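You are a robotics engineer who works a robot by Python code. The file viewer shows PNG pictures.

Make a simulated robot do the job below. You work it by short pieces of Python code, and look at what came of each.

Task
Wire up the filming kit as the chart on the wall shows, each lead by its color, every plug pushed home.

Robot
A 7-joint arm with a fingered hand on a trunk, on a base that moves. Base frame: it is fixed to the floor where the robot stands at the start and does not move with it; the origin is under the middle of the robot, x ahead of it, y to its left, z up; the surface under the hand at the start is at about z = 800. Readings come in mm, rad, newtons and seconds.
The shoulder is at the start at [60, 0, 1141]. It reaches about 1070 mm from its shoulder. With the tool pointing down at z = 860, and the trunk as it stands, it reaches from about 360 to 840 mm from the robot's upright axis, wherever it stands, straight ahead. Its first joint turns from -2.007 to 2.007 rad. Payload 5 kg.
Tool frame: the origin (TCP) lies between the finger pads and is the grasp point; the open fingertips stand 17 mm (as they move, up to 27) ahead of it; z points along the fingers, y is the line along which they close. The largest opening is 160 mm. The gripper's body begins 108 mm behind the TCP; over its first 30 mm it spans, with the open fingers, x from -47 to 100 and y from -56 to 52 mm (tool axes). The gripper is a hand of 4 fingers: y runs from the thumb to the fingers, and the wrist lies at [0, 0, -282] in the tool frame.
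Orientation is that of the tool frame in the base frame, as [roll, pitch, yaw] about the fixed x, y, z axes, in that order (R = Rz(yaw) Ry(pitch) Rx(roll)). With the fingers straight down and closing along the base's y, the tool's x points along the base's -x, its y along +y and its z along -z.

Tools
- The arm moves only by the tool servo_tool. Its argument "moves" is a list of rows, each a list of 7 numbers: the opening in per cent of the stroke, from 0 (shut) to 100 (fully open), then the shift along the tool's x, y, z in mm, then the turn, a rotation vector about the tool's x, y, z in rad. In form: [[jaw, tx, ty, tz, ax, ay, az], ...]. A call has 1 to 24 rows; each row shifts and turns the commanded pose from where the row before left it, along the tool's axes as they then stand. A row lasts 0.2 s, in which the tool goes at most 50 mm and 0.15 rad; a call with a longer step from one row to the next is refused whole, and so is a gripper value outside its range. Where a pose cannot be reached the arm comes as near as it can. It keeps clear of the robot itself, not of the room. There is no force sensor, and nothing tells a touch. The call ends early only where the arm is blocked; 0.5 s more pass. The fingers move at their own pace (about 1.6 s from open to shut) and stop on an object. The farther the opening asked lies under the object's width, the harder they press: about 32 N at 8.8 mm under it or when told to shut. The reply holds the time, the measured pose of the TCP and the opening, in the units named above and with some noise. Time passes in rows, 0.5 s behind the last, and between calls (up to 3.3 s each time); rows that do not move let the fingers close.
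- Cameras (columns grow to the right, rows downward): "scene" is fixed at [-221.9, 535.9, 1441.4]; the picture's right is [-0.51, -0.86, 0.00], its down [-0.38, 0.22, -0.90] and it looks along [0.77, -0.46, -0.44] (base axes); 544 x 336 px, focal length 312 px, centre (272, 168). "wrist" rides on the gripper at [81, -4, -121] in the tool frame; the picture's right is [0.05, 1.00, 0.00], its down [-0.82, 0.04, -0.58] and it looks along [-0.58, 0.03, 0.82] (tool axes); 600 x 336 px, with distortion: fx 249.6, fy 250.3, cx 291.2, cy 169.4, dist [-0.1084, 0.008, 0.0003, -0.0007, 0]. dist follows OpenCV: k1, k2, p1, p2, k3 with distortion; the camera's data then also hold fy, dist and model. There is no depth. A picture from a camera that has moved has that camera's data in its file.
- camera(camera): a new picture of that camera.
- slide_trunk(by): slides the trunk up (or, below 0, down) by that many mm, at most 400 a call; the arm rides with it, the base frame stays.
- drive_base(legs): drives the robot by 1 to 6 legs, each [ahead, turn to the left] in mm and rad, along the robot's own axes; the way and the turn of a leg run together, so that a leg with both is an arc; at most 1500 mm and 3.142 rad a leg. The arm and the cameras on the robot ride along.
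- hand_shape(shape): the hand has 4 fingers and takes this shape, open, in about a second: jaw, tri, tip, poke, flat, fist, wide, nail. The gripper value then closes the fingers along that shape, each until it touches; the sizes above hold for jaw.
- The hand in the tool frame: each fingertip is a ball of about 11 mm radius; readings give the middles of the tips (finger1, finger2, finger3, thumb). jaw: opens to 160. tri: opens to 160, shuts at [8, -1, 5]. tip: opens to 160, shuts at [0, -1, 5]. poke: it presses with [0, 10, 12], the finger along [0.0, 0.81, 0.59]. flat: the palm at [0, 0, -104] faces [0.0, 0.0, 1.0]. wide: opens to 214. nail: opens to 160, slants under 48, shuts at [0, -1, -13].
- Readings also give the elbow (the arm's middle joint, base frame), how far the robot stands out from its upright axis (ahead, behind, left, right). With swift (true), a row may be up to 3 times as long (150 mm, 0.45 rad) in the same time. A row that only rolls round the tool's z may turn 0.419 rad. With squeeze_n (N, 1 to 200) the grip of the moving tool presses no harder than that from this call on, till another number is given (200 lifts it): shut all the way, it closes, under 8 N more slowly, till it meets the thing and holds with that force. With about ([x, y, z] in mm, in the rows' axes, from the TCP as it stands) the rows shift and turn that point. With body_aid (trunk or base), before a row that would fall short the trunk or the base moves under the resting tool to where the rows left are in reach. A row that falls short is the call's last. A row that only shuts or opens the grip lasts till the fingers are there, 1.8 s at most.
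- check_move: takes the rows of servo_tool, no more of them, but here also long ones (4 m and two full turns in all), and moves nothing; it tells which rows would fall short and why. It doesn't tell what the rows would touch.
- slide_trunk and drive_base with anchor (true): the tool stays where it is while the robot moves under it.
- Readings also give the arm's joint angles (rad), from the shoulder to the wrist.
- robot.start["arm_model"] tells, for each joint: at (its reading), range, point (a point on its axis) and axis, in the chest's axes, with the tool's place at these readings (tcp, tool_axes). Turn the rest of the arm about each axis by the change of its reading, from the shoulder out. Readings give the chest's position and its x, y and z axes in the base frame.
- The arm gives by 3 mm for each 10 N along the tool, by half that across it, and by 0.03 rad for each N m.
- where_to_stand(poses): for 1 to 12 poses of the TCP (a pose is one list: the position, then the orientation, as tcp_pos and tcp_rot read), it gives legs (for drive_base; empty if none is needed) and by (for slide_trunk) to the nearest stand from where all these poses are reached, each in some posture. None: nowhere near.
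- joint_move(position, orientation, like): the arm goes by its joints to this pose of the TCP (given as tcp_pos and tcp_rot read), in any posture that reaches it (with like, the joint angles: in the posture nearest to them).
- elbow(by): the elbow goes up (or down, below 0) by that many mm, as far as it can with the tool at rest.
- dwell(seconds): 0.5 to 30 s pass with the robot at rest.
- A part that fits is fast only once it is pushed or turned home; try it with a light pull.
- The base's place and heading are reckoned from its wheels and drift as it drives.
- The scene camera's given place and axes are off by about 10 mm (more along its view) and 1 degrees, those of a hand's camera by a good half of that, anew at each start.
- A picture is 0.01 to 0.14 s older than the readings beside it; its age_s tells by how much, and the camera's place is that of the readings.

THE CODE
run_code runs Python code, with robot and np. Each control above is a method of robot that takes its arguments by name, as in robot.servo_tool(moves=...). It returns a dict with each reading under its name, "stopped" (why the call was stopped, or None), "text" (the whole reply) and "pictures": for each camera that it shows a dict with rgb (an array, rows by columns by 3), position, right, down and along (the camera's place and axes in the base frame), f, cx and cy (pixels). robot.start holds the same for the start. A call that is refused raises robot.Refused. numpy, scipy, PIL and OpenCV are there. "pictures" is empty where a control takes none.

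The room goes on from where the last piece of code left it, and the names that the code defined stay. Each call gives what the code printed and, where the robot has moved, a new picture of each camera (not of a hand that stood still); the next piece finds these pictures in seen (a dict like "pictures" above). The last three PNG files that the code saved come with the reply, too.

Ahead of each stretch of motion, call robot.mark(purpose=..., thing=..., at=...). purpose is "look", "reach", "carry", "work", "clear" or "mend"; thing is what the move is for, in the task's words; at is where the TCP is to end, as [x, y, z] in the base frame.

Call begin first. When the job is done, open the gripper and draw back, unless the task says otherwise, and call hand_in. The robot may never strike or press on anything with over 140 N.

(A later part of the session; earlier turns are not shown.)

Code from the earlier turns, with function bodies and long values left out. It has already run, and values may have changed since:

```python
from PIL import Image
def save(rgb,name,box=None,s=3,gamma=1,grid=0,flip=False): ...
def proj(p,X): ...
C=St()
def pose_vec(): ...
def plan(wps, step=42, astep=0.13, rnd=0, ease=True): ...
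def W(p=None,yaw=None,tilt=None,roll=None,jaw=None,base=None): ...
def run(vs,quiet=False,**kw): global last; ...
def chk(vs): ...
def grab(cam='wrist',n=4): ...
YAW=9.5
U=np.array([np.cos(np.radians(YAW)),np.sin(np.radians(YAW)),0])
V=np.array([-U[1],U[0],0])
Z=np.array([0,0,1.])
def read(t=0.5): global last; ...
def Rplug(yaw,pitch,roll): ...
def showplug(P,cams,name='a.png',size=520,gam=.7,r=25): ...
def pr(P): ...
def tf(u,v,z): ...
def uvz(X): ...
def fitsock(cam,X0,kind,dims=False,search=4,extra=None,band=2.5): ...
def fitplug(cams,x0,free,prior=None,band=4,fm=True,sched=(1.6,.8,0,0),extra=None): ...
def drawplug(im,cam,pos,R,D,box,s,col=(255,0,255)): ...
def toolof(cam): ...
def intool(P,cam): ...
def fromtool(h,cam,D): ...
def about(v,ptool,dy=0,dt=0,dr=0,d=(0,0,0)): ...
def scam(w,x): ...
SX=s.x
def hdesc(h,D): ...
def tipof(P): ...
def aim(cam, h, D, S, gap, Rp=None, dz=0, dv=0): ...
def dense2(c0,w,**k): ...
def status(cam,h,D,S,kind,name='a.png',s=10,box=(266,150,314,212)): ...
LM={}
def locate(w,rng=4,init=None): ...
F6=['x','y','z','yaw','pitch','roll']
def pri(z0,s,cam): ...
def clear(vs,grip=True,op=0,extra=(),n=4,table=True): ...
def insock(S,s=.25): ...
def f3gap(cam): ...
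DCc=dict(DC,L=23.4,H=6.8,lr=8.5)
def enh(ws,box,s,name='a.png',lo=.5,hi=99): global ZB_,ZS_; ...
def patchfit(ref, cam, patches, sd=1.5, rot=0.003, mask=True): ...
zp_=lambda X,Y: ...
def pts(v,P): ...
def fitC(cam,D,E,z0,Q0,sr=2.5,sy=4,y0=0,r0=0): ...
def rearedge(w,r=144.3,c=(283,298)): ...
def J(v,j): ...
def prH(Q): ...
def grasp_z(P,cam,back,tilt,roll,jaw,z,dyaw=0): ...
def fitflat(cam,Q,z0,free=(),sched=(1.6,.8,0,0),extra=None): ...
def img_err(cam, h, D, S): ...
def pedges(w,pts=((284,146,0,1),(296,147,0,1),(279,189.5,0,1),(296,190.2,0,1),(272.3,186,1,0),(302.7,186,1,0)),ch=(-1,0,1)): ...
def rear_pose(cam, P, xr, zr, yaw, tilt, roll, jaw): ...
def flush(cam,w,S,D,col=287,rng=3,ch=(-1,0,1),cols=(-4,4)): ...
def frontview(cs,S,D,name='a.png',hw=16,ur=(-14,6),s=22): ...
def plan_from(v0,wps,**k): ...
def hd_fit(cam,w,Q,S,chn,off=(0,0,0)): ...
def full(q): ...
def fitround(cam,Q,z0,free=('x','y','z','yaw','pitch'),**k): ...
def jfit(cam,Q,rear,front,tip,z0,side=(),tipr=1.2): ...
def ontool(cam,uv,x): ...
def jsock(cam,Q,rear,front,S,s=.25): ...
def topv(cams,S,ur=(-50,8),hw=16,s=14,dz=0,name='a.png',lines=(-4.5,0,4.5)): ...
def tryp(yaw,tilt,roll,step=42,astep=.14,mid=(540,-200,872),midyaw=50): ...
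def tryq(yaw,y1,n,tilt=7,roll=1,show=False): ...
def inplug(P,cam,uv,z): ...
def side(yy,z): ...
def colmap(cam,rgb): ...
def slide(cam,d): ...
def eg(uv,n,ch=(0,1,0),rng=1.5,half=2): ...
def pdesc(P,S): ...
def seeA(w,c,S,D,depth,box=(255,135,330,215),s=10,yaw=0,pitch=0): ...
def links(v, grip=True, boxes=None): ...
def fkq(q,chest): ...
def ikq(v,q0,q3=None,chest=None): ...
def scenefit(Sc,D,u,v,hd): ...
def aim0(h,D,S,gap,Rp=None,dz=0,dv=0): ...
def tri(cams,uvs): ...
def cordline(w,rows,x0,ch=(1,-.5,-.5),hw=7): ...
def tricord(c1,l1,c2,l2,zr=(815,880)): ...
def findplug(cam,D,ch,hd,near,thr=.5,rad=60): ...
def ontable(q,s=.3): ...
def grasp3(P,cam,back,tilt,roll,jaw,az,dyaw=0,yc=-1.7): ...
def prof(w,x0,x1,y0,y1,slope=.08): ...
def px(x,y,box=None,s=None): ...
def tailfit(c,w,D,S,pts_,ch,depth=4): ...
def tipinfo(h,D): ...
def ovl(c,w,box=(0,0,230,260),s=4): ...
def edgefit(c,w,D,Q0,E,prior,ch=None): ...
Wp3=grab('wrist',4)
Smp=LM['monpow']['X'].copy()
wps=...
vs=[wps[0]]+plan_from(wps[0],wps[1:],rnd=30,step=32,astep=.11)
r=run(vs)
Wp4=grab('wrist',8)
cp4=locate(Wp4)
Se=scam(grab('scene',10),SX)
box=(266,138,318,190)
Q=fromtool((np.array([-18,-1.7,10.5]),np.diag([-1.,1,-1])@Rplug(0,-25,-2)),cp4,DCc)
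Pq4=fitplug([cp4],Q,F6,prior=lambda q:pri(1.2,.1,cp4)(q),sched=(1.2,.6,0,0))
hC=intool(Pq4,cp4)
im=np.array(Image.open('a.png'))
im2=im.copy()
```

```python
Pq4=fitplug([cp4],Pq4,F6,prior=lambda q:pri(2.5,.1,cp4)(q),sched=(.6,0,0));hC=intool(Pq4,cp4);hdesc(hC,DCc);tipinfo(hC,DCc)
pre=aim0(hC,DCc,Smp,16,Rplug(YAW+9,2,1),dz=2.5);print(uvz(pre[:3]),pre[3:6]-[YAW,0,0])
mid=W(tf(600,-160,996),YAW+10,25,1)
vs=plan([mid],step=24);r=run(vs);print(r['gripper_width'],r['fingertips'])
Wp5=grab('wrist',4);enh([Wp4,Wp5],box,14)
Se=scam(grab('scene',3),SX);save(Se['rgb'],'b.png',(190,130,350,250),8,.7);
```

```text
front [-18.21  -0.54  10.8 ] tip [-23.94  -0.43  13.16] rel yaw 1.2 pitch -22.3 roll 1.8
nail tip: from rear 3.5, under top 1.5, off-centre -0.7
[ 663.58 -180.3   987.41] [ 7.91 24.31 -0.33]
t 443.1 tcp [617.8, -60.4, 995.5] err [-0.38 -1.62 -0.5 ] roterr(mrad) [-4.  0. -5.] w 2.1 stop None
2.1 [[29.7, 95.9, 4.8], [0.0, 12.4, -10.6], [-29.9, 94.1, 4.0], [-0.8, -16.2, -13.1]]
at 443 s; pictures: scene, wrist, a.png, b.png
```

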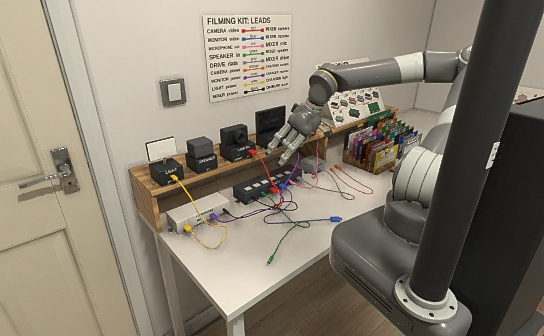

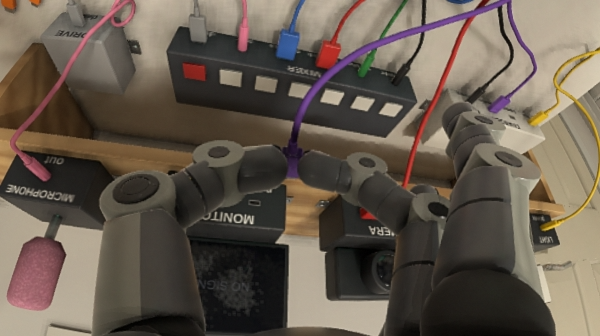

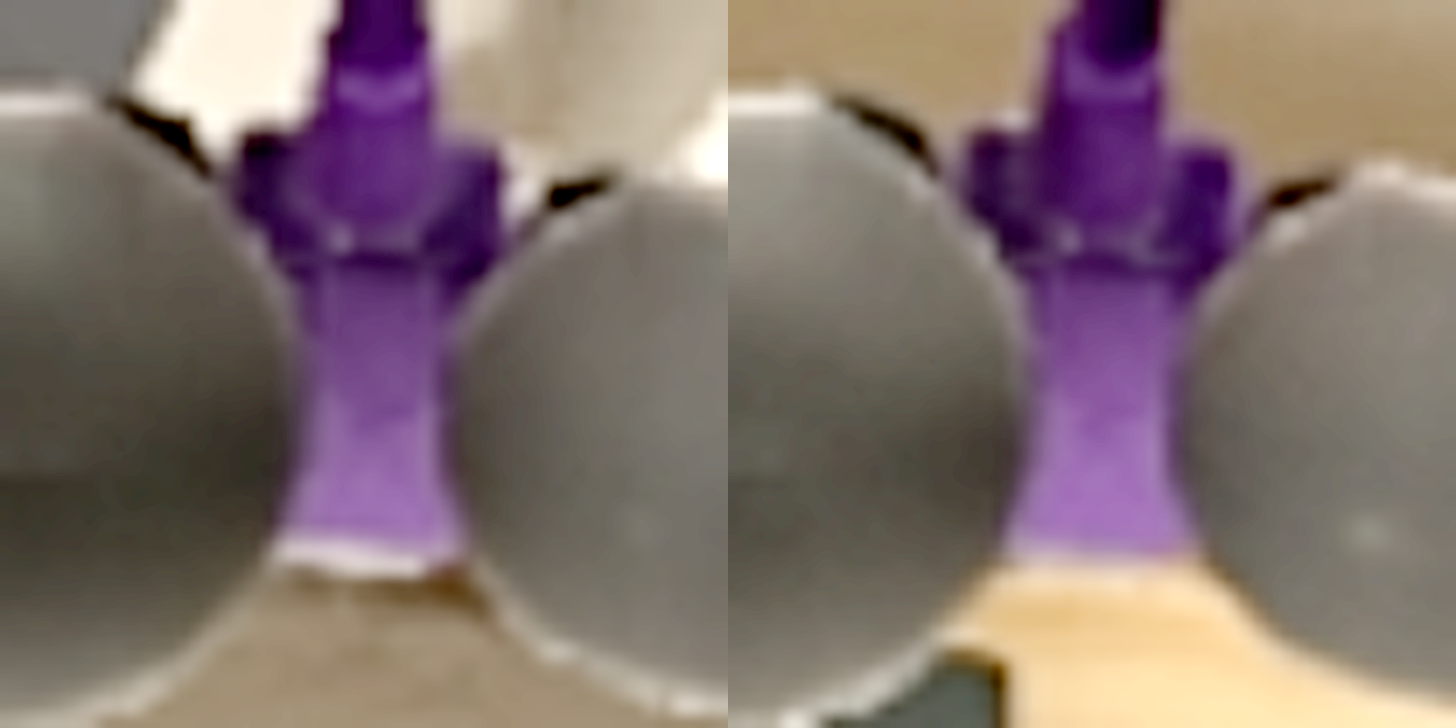

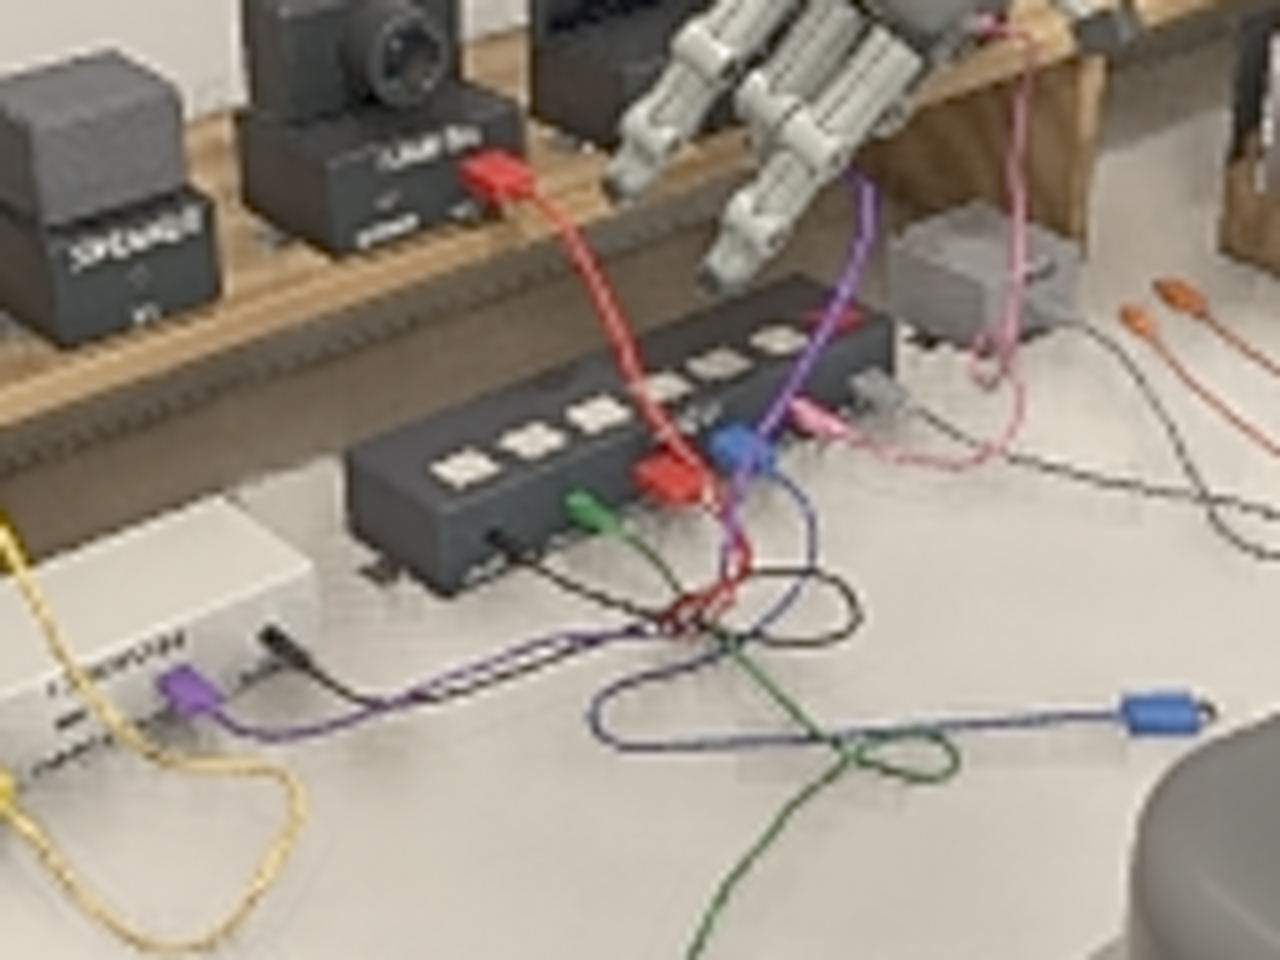

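```python
vs=plan([W(pre[:3]-U*22+Z*3,base=pre),pre],step=20,rnd=10);clear(vs,grip=True,op=-2,table=False)
r=run(vs+[pre]);print(r['gripper_width'],r['fingertips'])
Wp6=grab('wrist',5);cp6=locate(Wp6);print(cp6['n'],cp6['sd'],uvz(toolof(cp6)[0]),uvz(C.p))
fs=fitsock(cp6,Smp,'C',search=2,extra=lambda c,G:G[:,1]>180.5);print(fs['x'],fs['r2'])
status(cp6,hC,DCc,fs['X'],'C',box=(266,140,318,200),s=14);
Se=scam(grab('scene',2),SX);save(Se['rgb'],'b.png',(190,130,350,250),8,.7);
```

```text
clearance: [(8.3, 'f3', 'box22', 'row', 4.0), (16.2, 'f3', 'box4', 'row', 4.0)]
t 444.8 tcp [685.2, -68.0, 987.0] err [ 0.97  0.31 -0.41] roterr(mrad) [2. 1. 4.] w 2.1 stop None
2.1 [[29.7, 95.9, 4.8], [0.0, 12.4, -10.6], [-29.9, 94.1, 4.0], [-0.8, -16.2, -13.1]]
6 [0.23 0.37 0.21] [ 664.22 -179.94  988.43] [ 663.58 -180.3   987.41]
[0.2  0.52] 0.7261155508093599
tip - socket (u,v,z) [-15.16  -2.27   2.39] yaw 9.2 pitch 1.9 roll 1.1
at 445 s; pictures: scene, wrist, a.png, b.png
```

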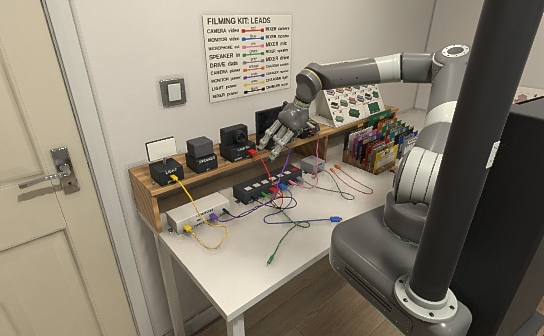

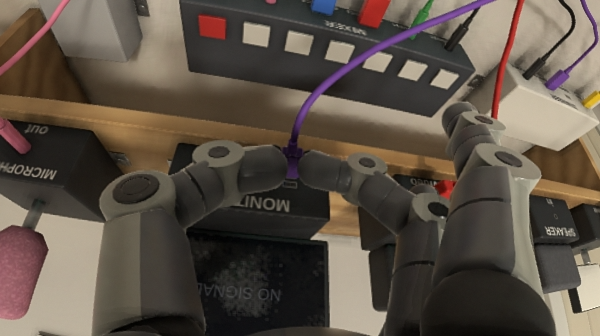

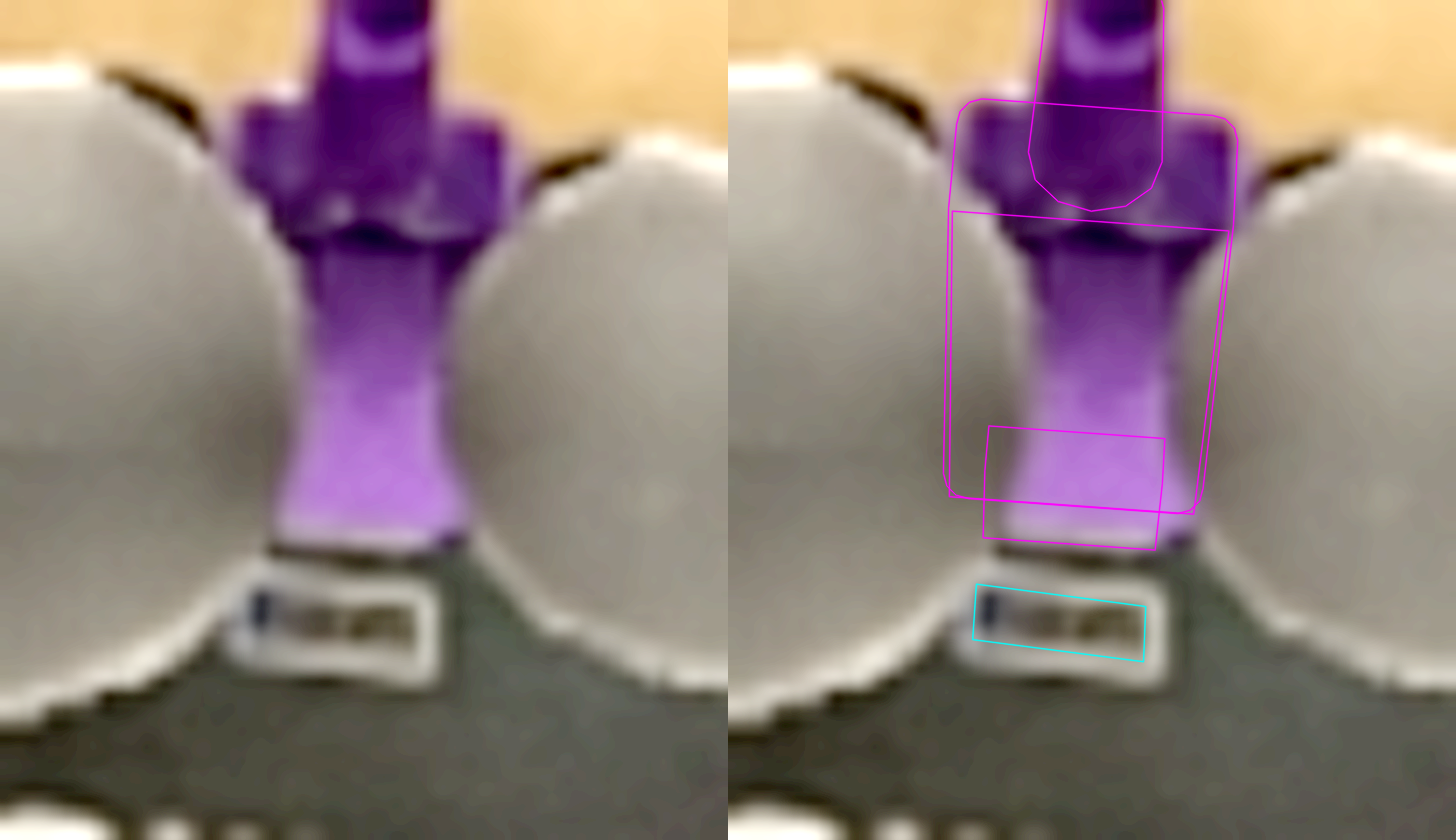

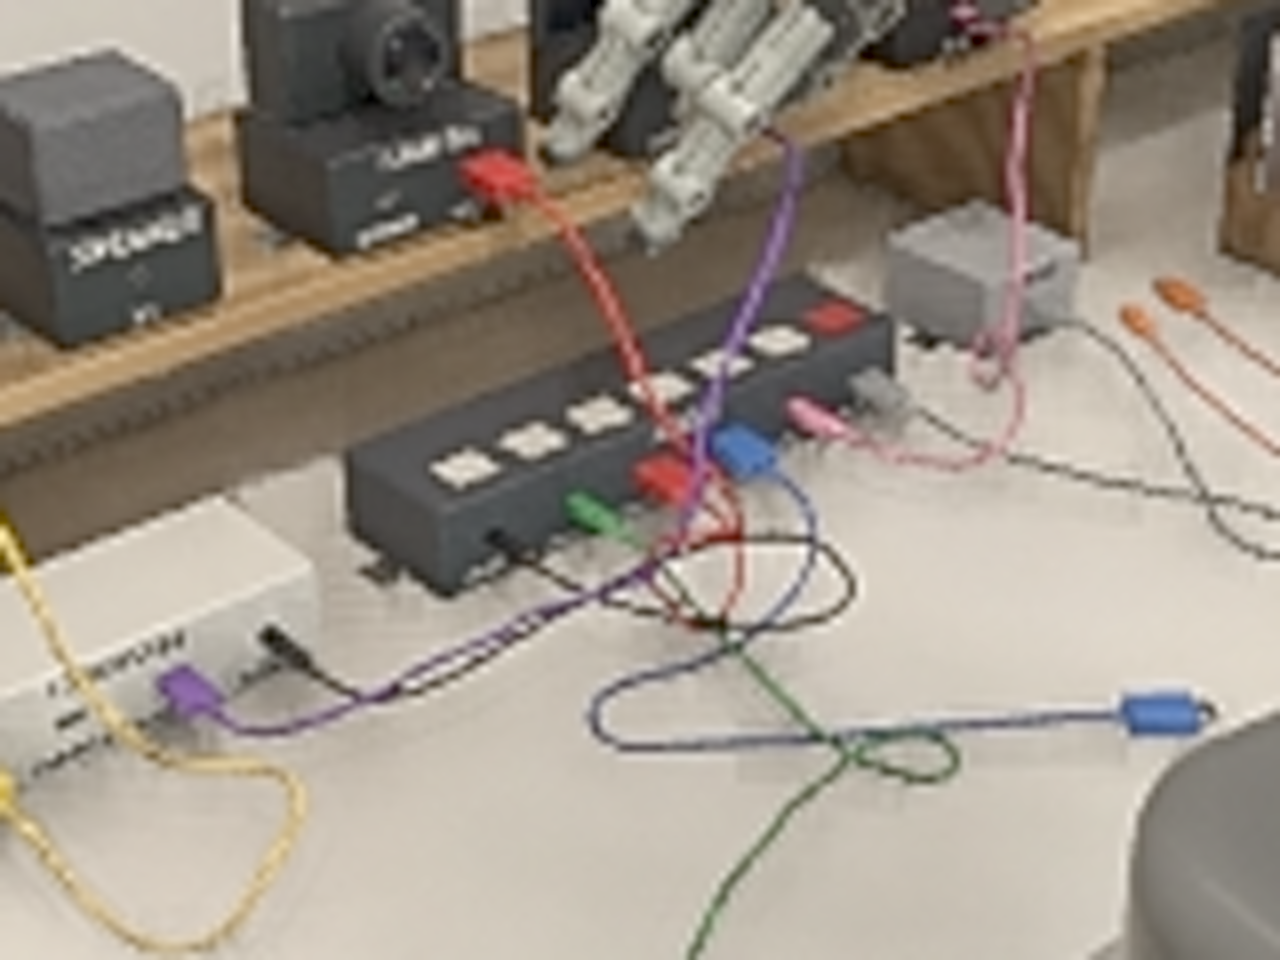

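```python
Smp=fs['X'].copy();print(uvz(Smp))
PMO=[(tf(706.5,-191,999),V,19,Z,6.5)];print([np.round(proj(cp6,PMO[0][0]+V*s_)) for s_ in(-19,19)])
hC2=(hC[0]+[0,.35,0],np.diag([-1.,1,-1])@Rplug(1.4,-22.3,1.5))
robot.mark(purpose='work',thing='purple plug into MONITOR power',at=list(tf(684,-178,986).round()))
v=aim(cp6,hC2,DCc,Smp,3.5,Rplug(YAW+9.5,2,.5),dz=1.3,dv=-.1);print(uvz(v[:3]),v[3:6]-[YAW,0,0])
r=run([v]);print(r['fingertips'])
Wp7=grab('wrist',4);cp7=patchfit(cp6,dense2(cp6,Wp7),PMO,mask=False,rot=.001,sd=.8);print(cp7['ncc'],cp7['dev'],uvz(toolof(cp7)[0]-C.p),f3gap(cp7))
status(cp7,hC2,DCc,Smp,'C',box=(266,140,318,200),s=14);
```

```text
[ 706.41 -174.28  983.86]
[array([238., 197.]), array([291., 203.])]
[ 675.35 -179.13  986.15] [ 8.03 24.42 -0.47]
t 445.4 tcp [695.2, -65.0, 986.3] err [-0.45  0.21  0.15] roterr(mrad) [ 1. -2.  2.] w 2.1 stop None
[[29.7, 95.9, 4.8], [0.0, 12.4, -10.6], [-29.9, 94.1, 4.0], [-0.8, -16.2, -13.1]]
[0.76] [-0.03 -0.04 -0.  ] [-0.2   0.12  0.64] (array([690.5, -81.7, 994.5]), np.float64(5.1))
tip - socket (u,v,z) [-4.28 -0.97  0.9 ] yaw 9.4 pitch 2.2 roll 0.3
at 445 s; pictures: scene, wrist, a.png
```

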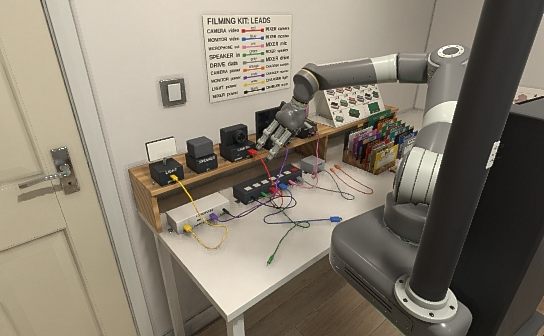

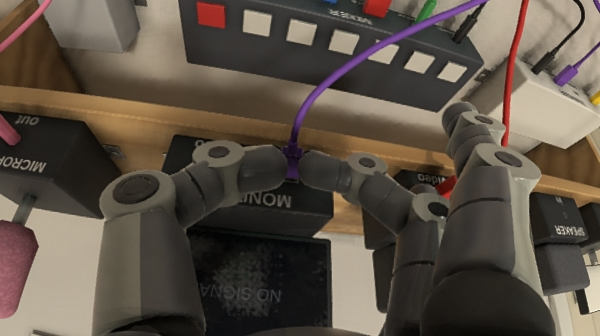

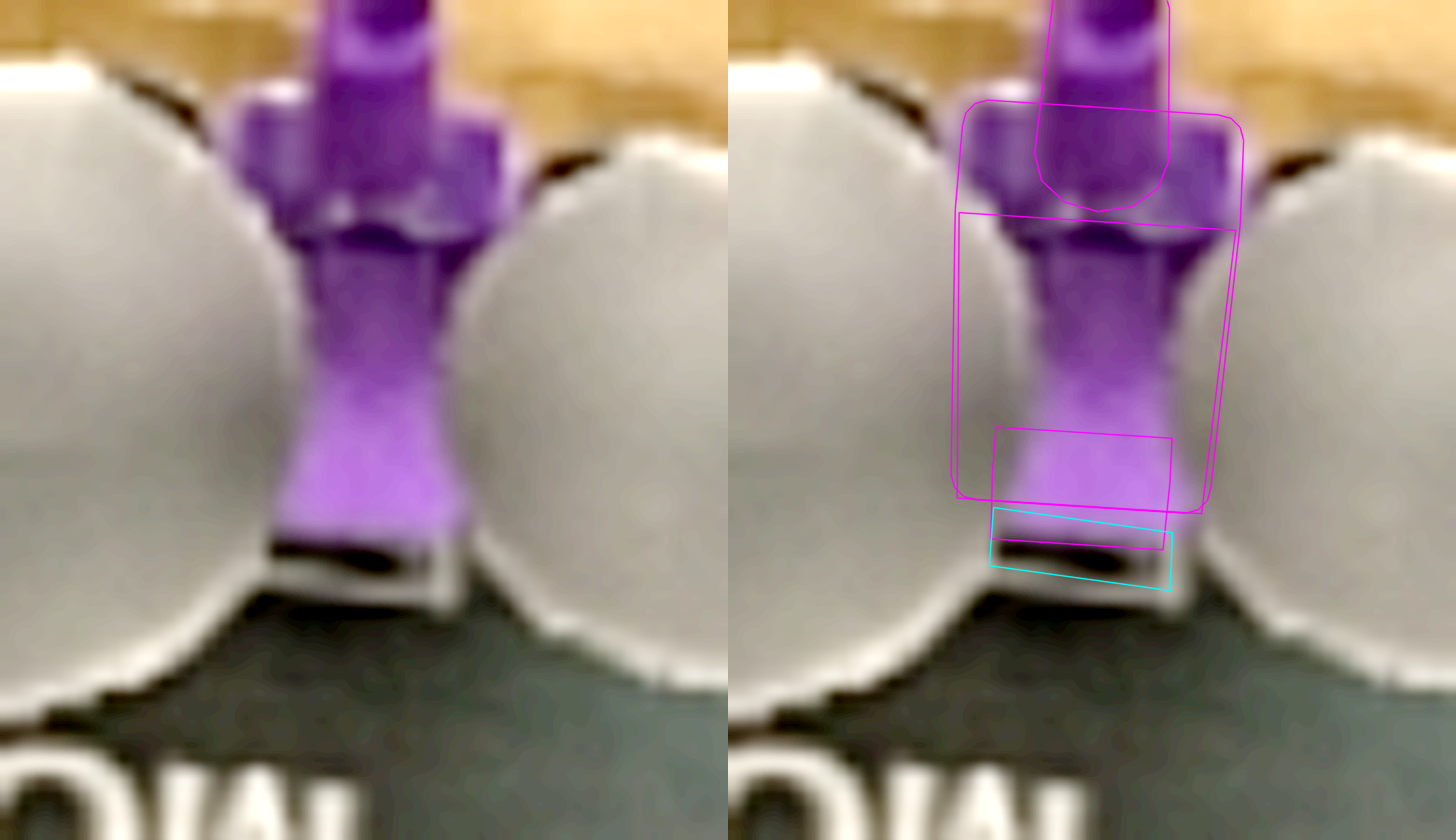

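```python
PMO=[(tf(706.5,-183,999.5),V,11,Z,6.5),(tf(706.5,-148,1003),V,9,Z,7)]
cp7=patchfit(cp6,cp7,PMO,mask=False,rot=.001,sd=.8);print(cp7['ncc'],cp7['dev'],uvz(toolof(cp7)[0]-C.p),f3gap(cp7))
status(cp7,hC2,DCc,Smp,'C',box=(274,168,308,192),s=22);
f6=fitsock(cp6,Smp,'C',search=0,dims=True,extra=lambda c,G:(G[:,1]>180.5)&(G[:,0]>283));print(f6['x'],f6['r2'])
f7=fitsock(cp7,Smp,'C',search=0,extra=lambda c,G:(G[:,1]>179)&(G[:,0]>286));print(f7['x'],f7['r2'])
```

```text
[0.88, 0.98] [-0.29 -0.01  0.09] [-0.49  0.11  0.72] (array([690.2, -81.7, 994.6]), np.float64(5.4))
tip - socket (u,v,z) [-4.57 -0.99  0.98] yaw 9.4 pitch 2.2 roll 0.3
[-0.42 -0.05  9.57  2.88  1.41] 0.901220843574335
[-0.51 -0.14] 0.7934066412964736
at 445 s; pictures: a.png
```

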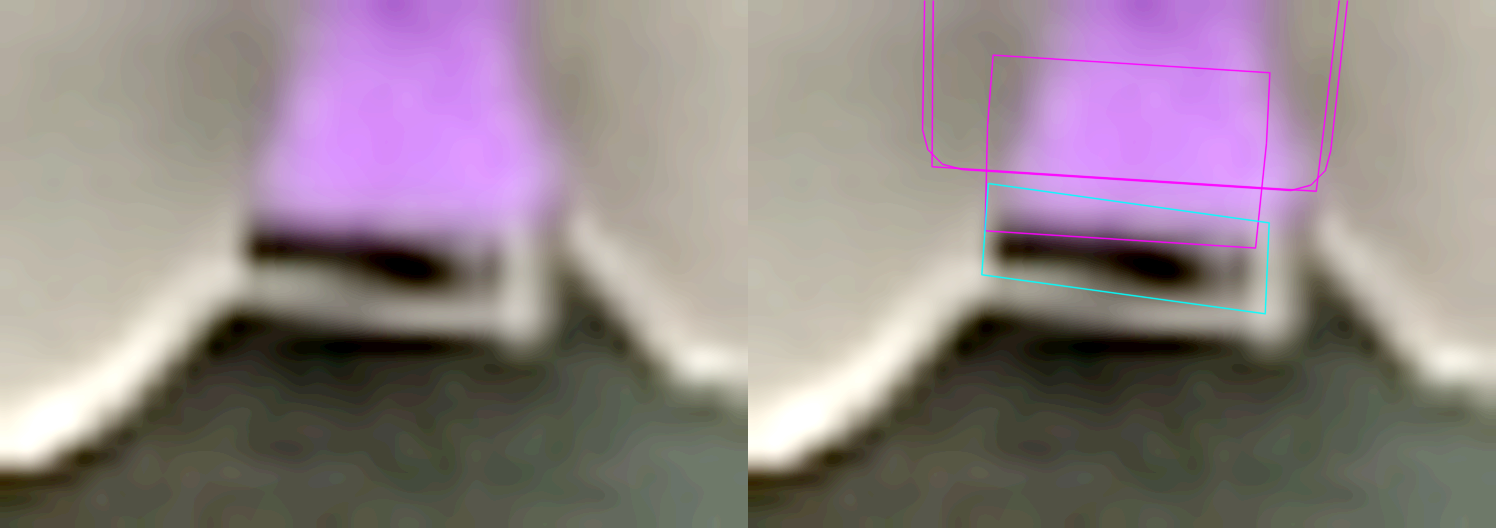

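```python
Smp=Smp-V*.35-Z*.1;TIP=hC2[0]+hC2[1][:,0]*6.2
v0=pose_vec();vs=[about(v0,TIP,dy,0,0,tf(*d)) for dy,d in((.7,(2.8,.4,-.2)),(.7,(5.2,.7,-1.25)),(.7,(7.3,.9,-1.25)))]
r=run(vs);print(r['fingertips'])
def look(cprev,ref,pat,n=4):
    w=grab('wrist',n);c=patchfit(ref,dense2(cprev,w),pat,mask=False,rot=.001,sd=.8);a,b=toolof(cprev),toolof(c)
    print(c['ncc'],'tip moved',uvz(b[0]+b[1]@TIP-a[0]-a[1]@TIP),'off',uvz(b[0]-C.p),'rep',np.round(uvz(np.array(last['tcp_pos'])-C.p),1),'f3',f3gap(c),'w',last['gripper_width']);return w,c
Wp8,cp8=look(cp7,cp6,PMO)
status(cp8,hC2,DCc,Smp,'C',box=(266,140,318,200),s=14);
```

```text
t 446.3 tcp [702.1, -64.0, 985.4] err [-0.7  -0.56  0.5 ] roterr(mrad) [ 2. -1. -4.] w 2.0 stop None
[[29.7, 95.9, 4.8], [0.0, 12.4, -10.6], [-29.9, 94.1, 4.0], [-0.8, -16.2, -13.1]]
[0.84, 0.97] tip moved [ 5.02  0.27 -1.5 ] off [-2.78 -0.39  0.5 ] rep [-0.8 -0.4  0.5] f3 (array([694.6, -81.5, 993.2]), np.float64(1.0)) w 2.0
tip - socket (u,v,z) [ 0.46 -0.37 -0.42] yaw 9.8 pitch 2.2 roll 0.3
at 446 s; pictures: scene, wrist, a.png
```

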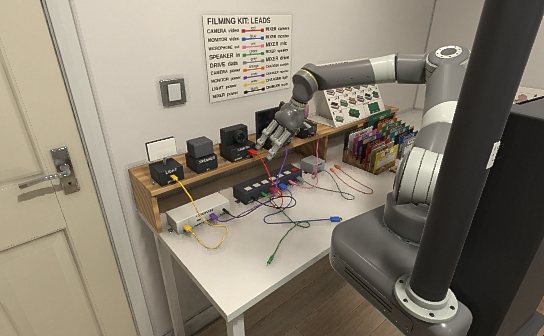

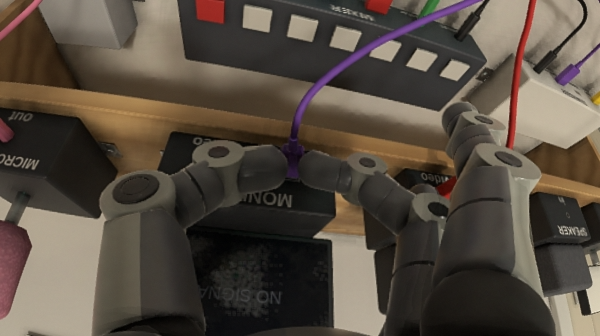

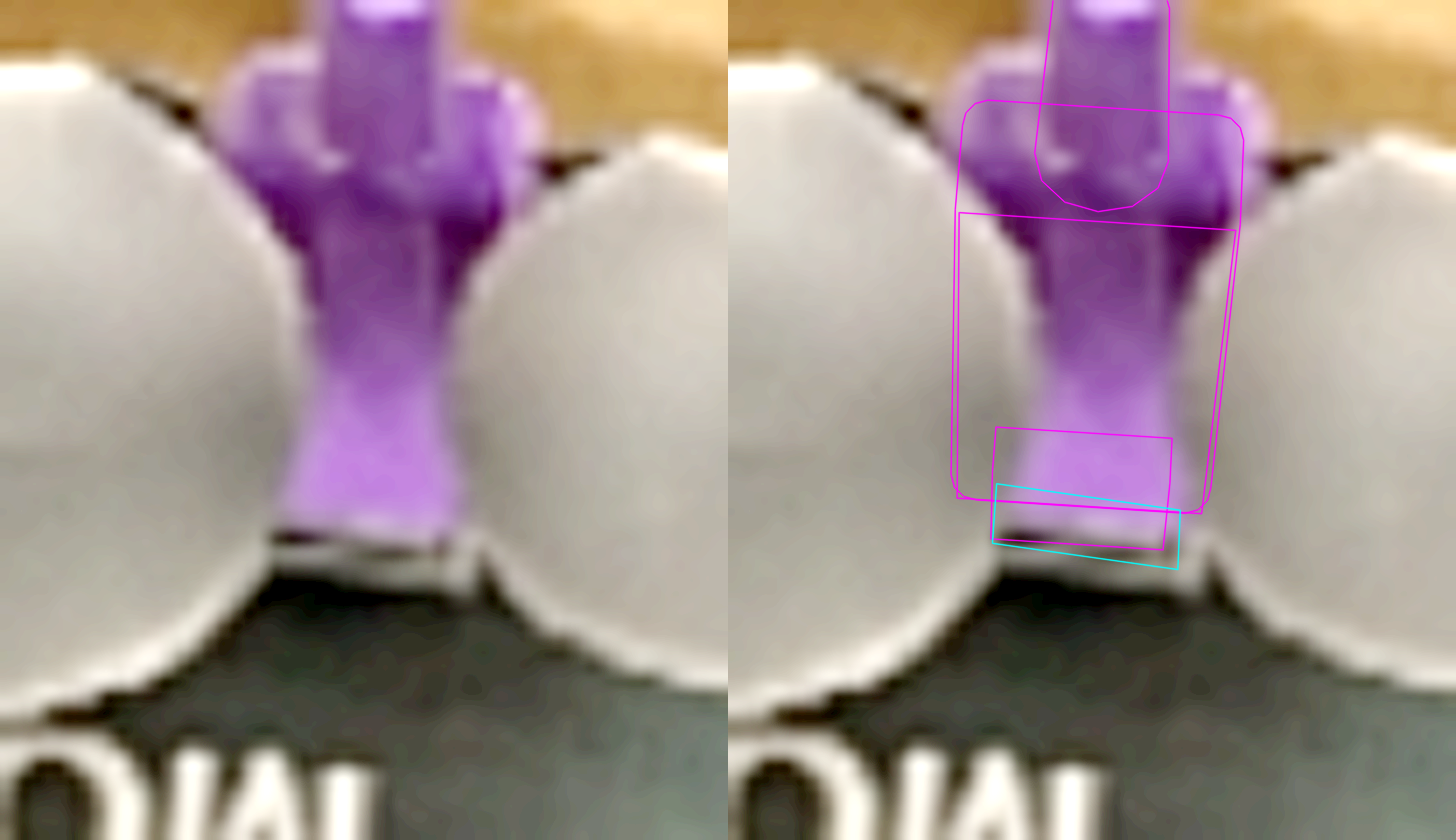

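```python
GP=np.array([-.5,-1.5,1.5]);v0=pose_vec()
vs=[about(v0,GP,dy,0,0,tf(*d)) for dy,d in((1.5,(0,.6,.7)),(3,(2.5,1.2,1.1)),(4,(5.5,1.7,1.1)))]
r=run(vs,squeeze_n=200);print(r['fingertips'])
Wp9,cp9=look(cp8,cp6,PMO,3)
status(cp9,hC2,DCc,Smp,'C',box=(266,135,318,195),s=14);
```

```text
t 447.2 tcp [702.8, -64.4, 985.9] err [-5.07 -3.44 -0.1 ] roterr(mrad) [-5.  3. -3.] w 0.9 stop None
[[30.0, 95.5, 4.3], [0.0, 12.4, -10.6], [-30.1, 94.7, 4.6], [0.7, -15.8, -11.6]]
[0.82, 0.97] tip moved [1.81 1.45 1.54] off [-6.03 -2.43  1.04] rep [-5.6 -2.6 -0.1] f3 (array([690.1, -80.5, 993.8]), np.float64(5.5)) w 0.9
tip - socket (u,v,z) [2.27 1.08 1.12] yaw 13.9 pitch 1.9 roll 0.1
at 447 s; pictures: scene, wrist, a.png
```

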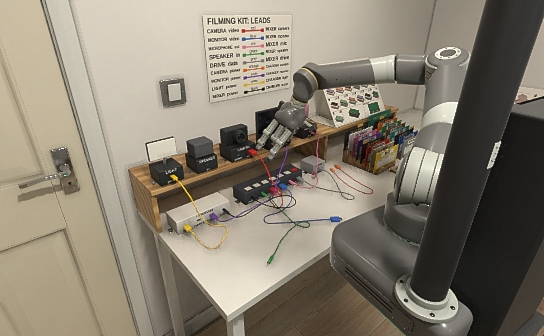

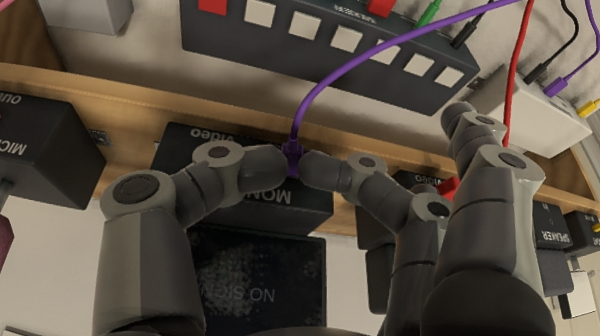

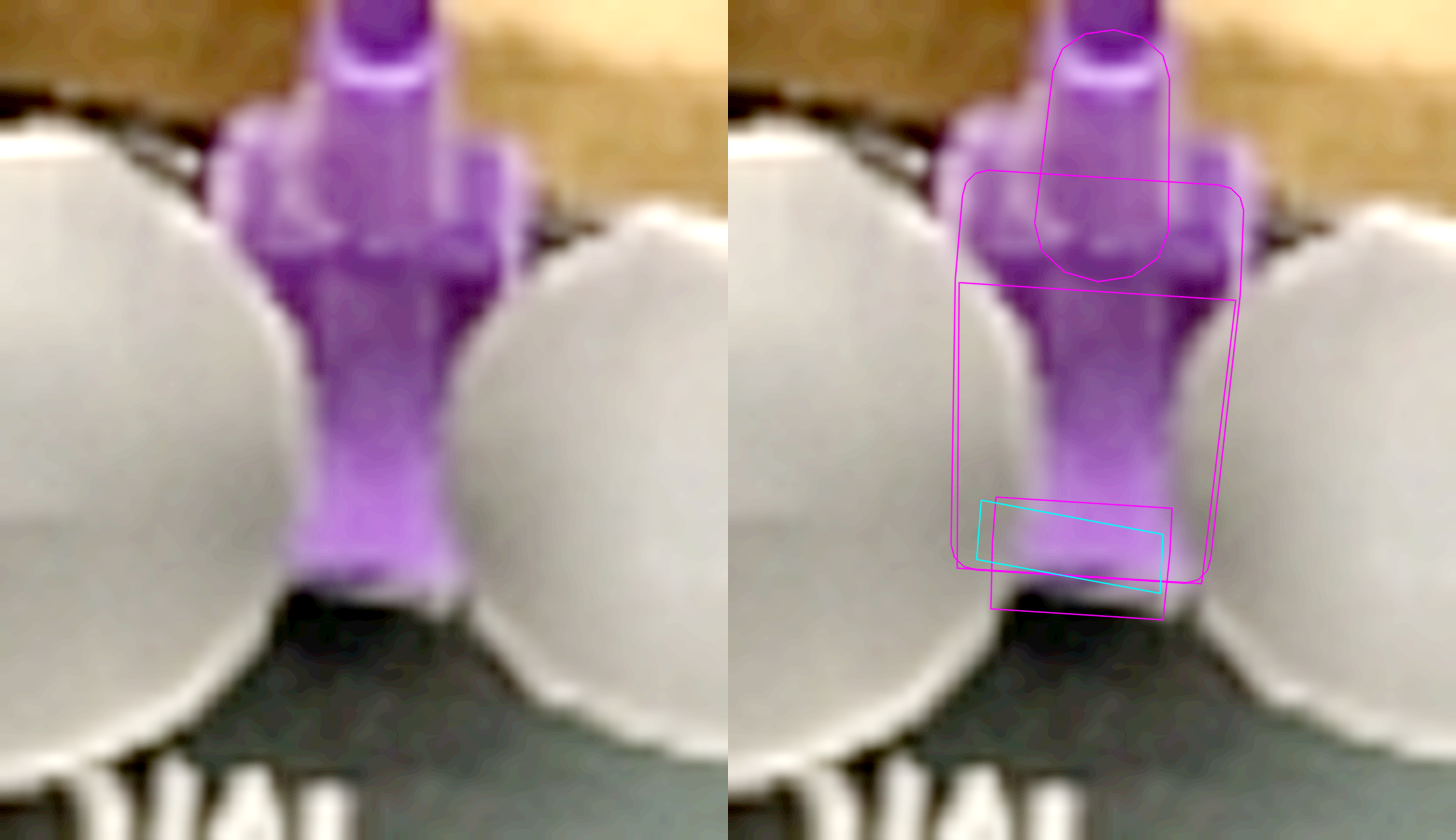

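```python
v0=pose_vec()
vs=[about(v0,GP,dy,0,0,tf(*d)) for dy,d in((-.3,(-.5,2,-.2)),(-.6,(.3,3.8,-.4)),(-.6,(1.5,4,-.4)))]
r=run(vs);print(r['fingertips'])
Wp10,cp10=look(cp9,cp6,PMO,3)
status(cp10,hC2,DCc,Smp,'C',box=(266,135,318,195),s=14);print(uvz(toolof(cp10)[0]),uvz(toolof(cp9)[0]))
```

```text
t 448.5 tcp [707.0, -61.2, 987.3] err [-1.7  -4.45  1.7 ] roterr(mrad) [-1.  2. -8.] w 0.3 stop None
[[30.0, 95.5, 4.3], [0.5, 12.1, -10.8], [-30.1, 94.7, 4.6], [0.7, -15.8, -11.6]]
[0.58, 0.61] tip moved [3.91 2.75 0.57] off [-3.69 -3.48  1.92] rep [-2.4 -4.1  1.7] f3 (array([694.8, -77.6, 995. ]), np.float64(0.8)) w 0.3
tip - socket (u,v,z) [6.18 3.82 1.69] yaw 13.4 pitch 2.1 roll 0.4
[ 685.93 -176.43  987.52] [ 682.07 -179.38  987.04]
at 450 s; pictures: scene, wrist, a.png
```

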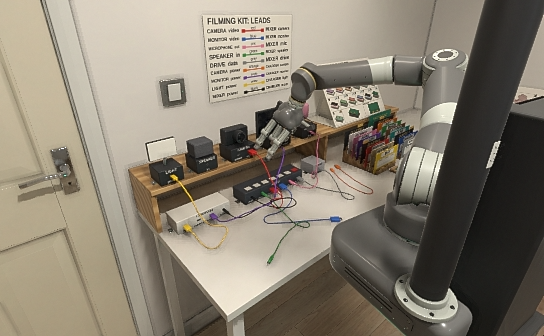

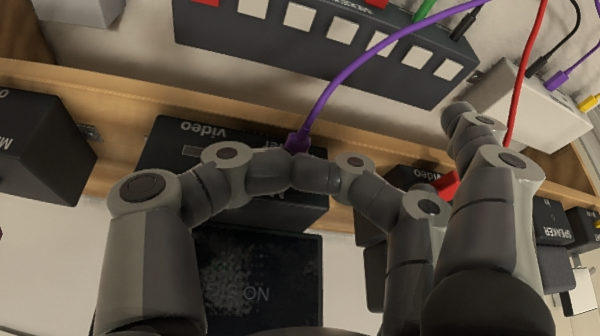

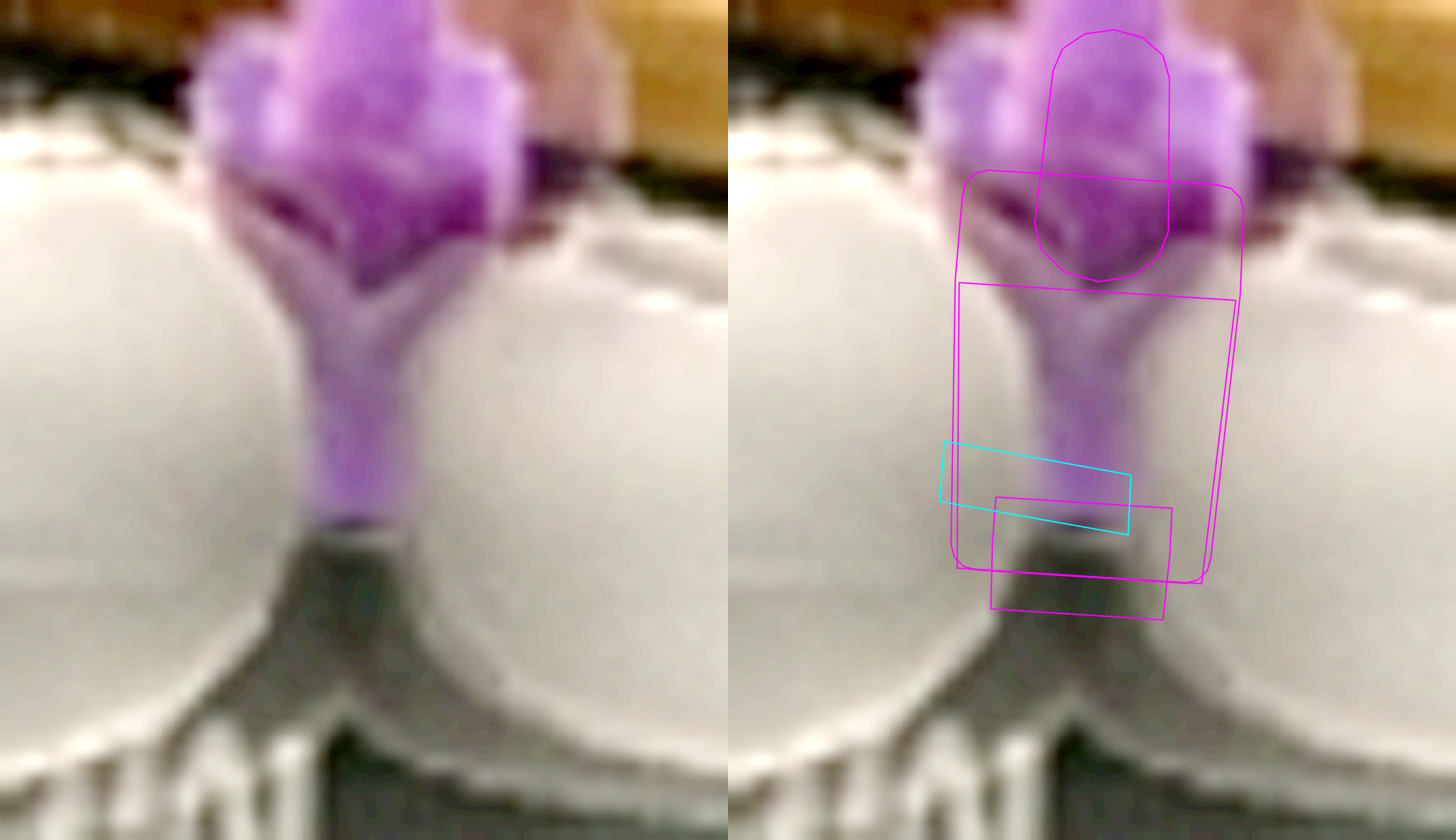

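```python
Wp11=grab('wrist',8);PMO2=[(tf(706.5,-226,968),V,20,Z,6),(tf(706.5,-148,1003),V,9,Z,7)]
cp11=locate(Wp11);print(cp11['n'],uvz(toolof(cp11)[0]),cp11['sd']);cp11=dense2(cp9,Wp11);print(cp11['q'],uvz(toolof(cp11)[0]))
box=(262,112,332,182);enh([Wp11],box,12);im=np.array(Image.open('a.png'));im2=im.copy()
R=Rplug(YAW-3,12,0);drawplug(im2,cp11,Smp+U*2-R[:,0]*6.2,R,DCc,box,12);Image.fromarray(np.hstack([im,im2])).save('a.png')
Image.fromarray(np.hstack([save(x,None,(266,120,322,195),7,.6) for x in Wp10['all']])).save('b.png')
Se=scam(grab('scene',8),SX);save(Se['rgb'],'c.png',(250,115,320,175),14,.6);
```

```text
3 [ 688.29 -173.99  986.93] [0.41 0.41 0.58]
0.5592831373214722 [ 688.01 -173.61  987.09]
at 450 s; pictures: a.png, b.png, c.png
```

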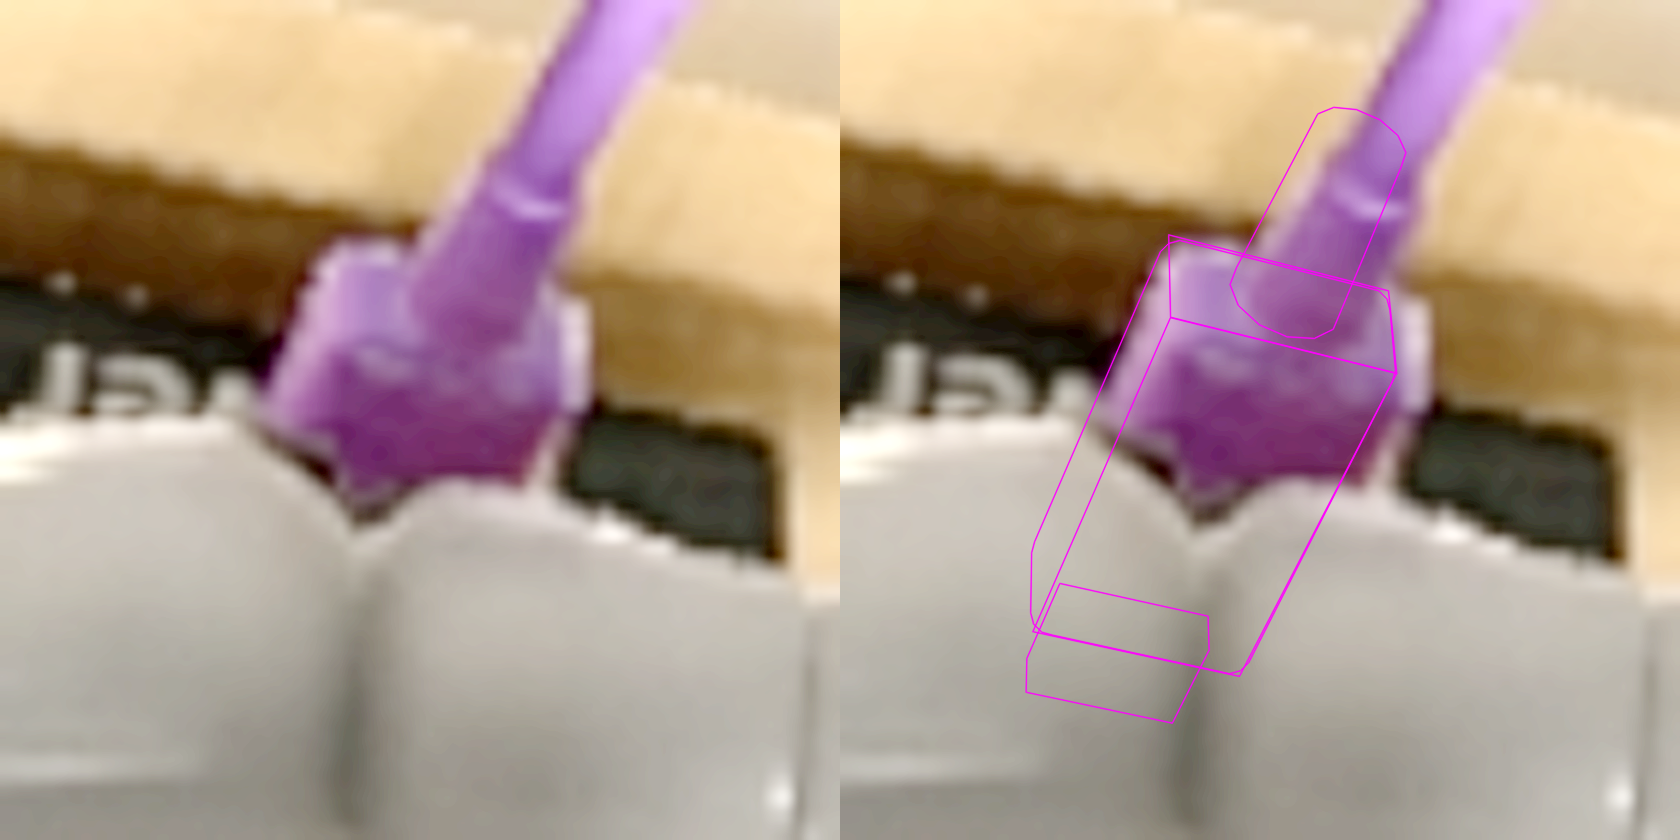

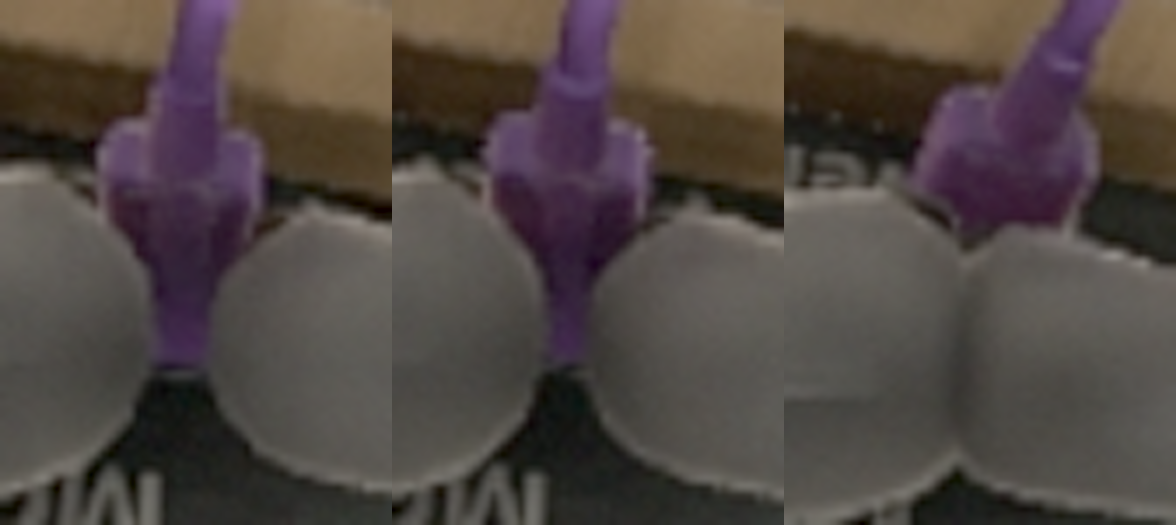

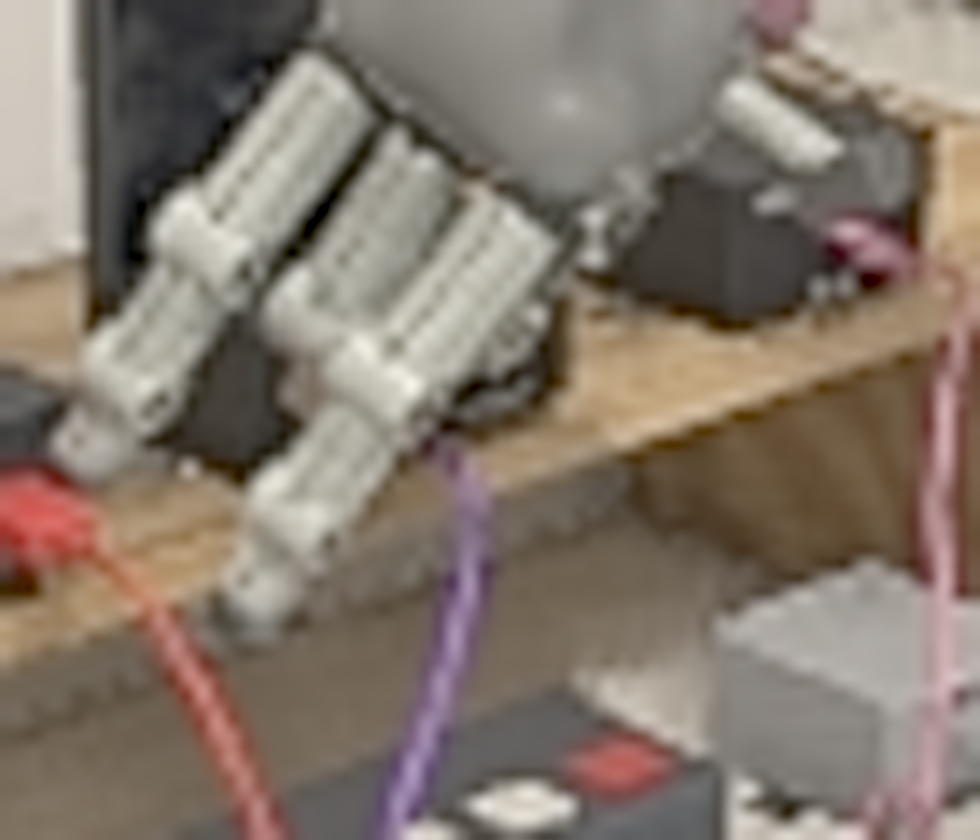

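```python
p0=Smp+U*2-R[:,0]*6.2
def prS(S,d0,sd):
    def f(q):
        q=dict(q,pos=pr(q)[0],R=pr(q)[1]);return insock(S,.3)(q)+[((tipof(q)-S)@U-d0)/sd]
    return f
Ph=fitplug([cp11],dict(DCc,x=p0[0],y=p0[1],z=p0[2],yaw=YAW-4,pitch=10,roll=0),F6,prior=prS(Smp,2,.5),sched=(1.2,.6,0,0));pdesc(Ph,Smp);print(Ph['sd'])
lw=cordline(Wp11,range(124,60,-3),308,ch=(.4,-1,.6),hw=7);ls=cordline(Se,range(146,174,1),282.5,ch=(.4,-1,.6),hw=3)
T_=tricord(cp11,lw,Se,ls,zr=(900,990));print(np.round(T_,1))
for s_ in(8.5,15.5): print(uvz(Ph['pos']-(23.4+s_)*Ph['R'][:,0]),proj(cp11,Ph['pos']-(23.4+s_)*Ph['R'][:,0]))
showplug(Ph,[cp11],'a.png',700,r=30)
```

```text
front [-4.95  0.21 -0.96] tip [ 1.19 -0.21 -0.17] rear [ 678.3  -172.84  979.82] yaw -3.9 pitch 7.3 roll 0.5
{'x': 0.38, 'y': 0.2, 'z': 0.22, 'yaw': 0.57, 'pitch': 0.78, 'roll': 1.16}
[[ 664.4 -172.8  980.5    0. ]
 [ 662.7 -172.3  979.8    0. ]
 [ 661.  -171.9  979.     0. ]
 [ 659.3 -171.4  978.2    0. ]
 [ 657.9 -170.9  977.2    0. ]
 [ 656.3 -170.5  976.5    0. ]
 [ 654.8 -170.1  975.8    0. ]
 [ 653.2 -169.7  975.     0. ]
 [ 651.9 -169.3  974.     0. ]
 [ 650.6 -168.8  973.     0. ]
 [ 649.3 -168.2  972.     0. ]
 [ 647.9 -167.5  971.     0. ]
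 [ 646.8 -166.7  969.8    0. ]
 [ 645.6 -165.8  968.5    0. ]
 [ 644.3 -164.7  967.2    0. ]
 [ 643.2 -163.6  965.8    0. ]
 [ 642.  -162.4  964.5    0. ]
 [ 640.8 -161.1  963.     0. ]
 [ 639.7 -159.8  961.5    0. ]
 [ 638.5 -158.4  960.     0. ]
 [ 637.2 -157.   958.5    0. ]
 [ 635.9 -155.4  957.     0. ]]
[ 669.89 -172.26  978.74] [305.2 128. ]
[ 662.96 -171.79  977.85] [310.25 118.8 ]
at 450 s; pictures: a.png
```

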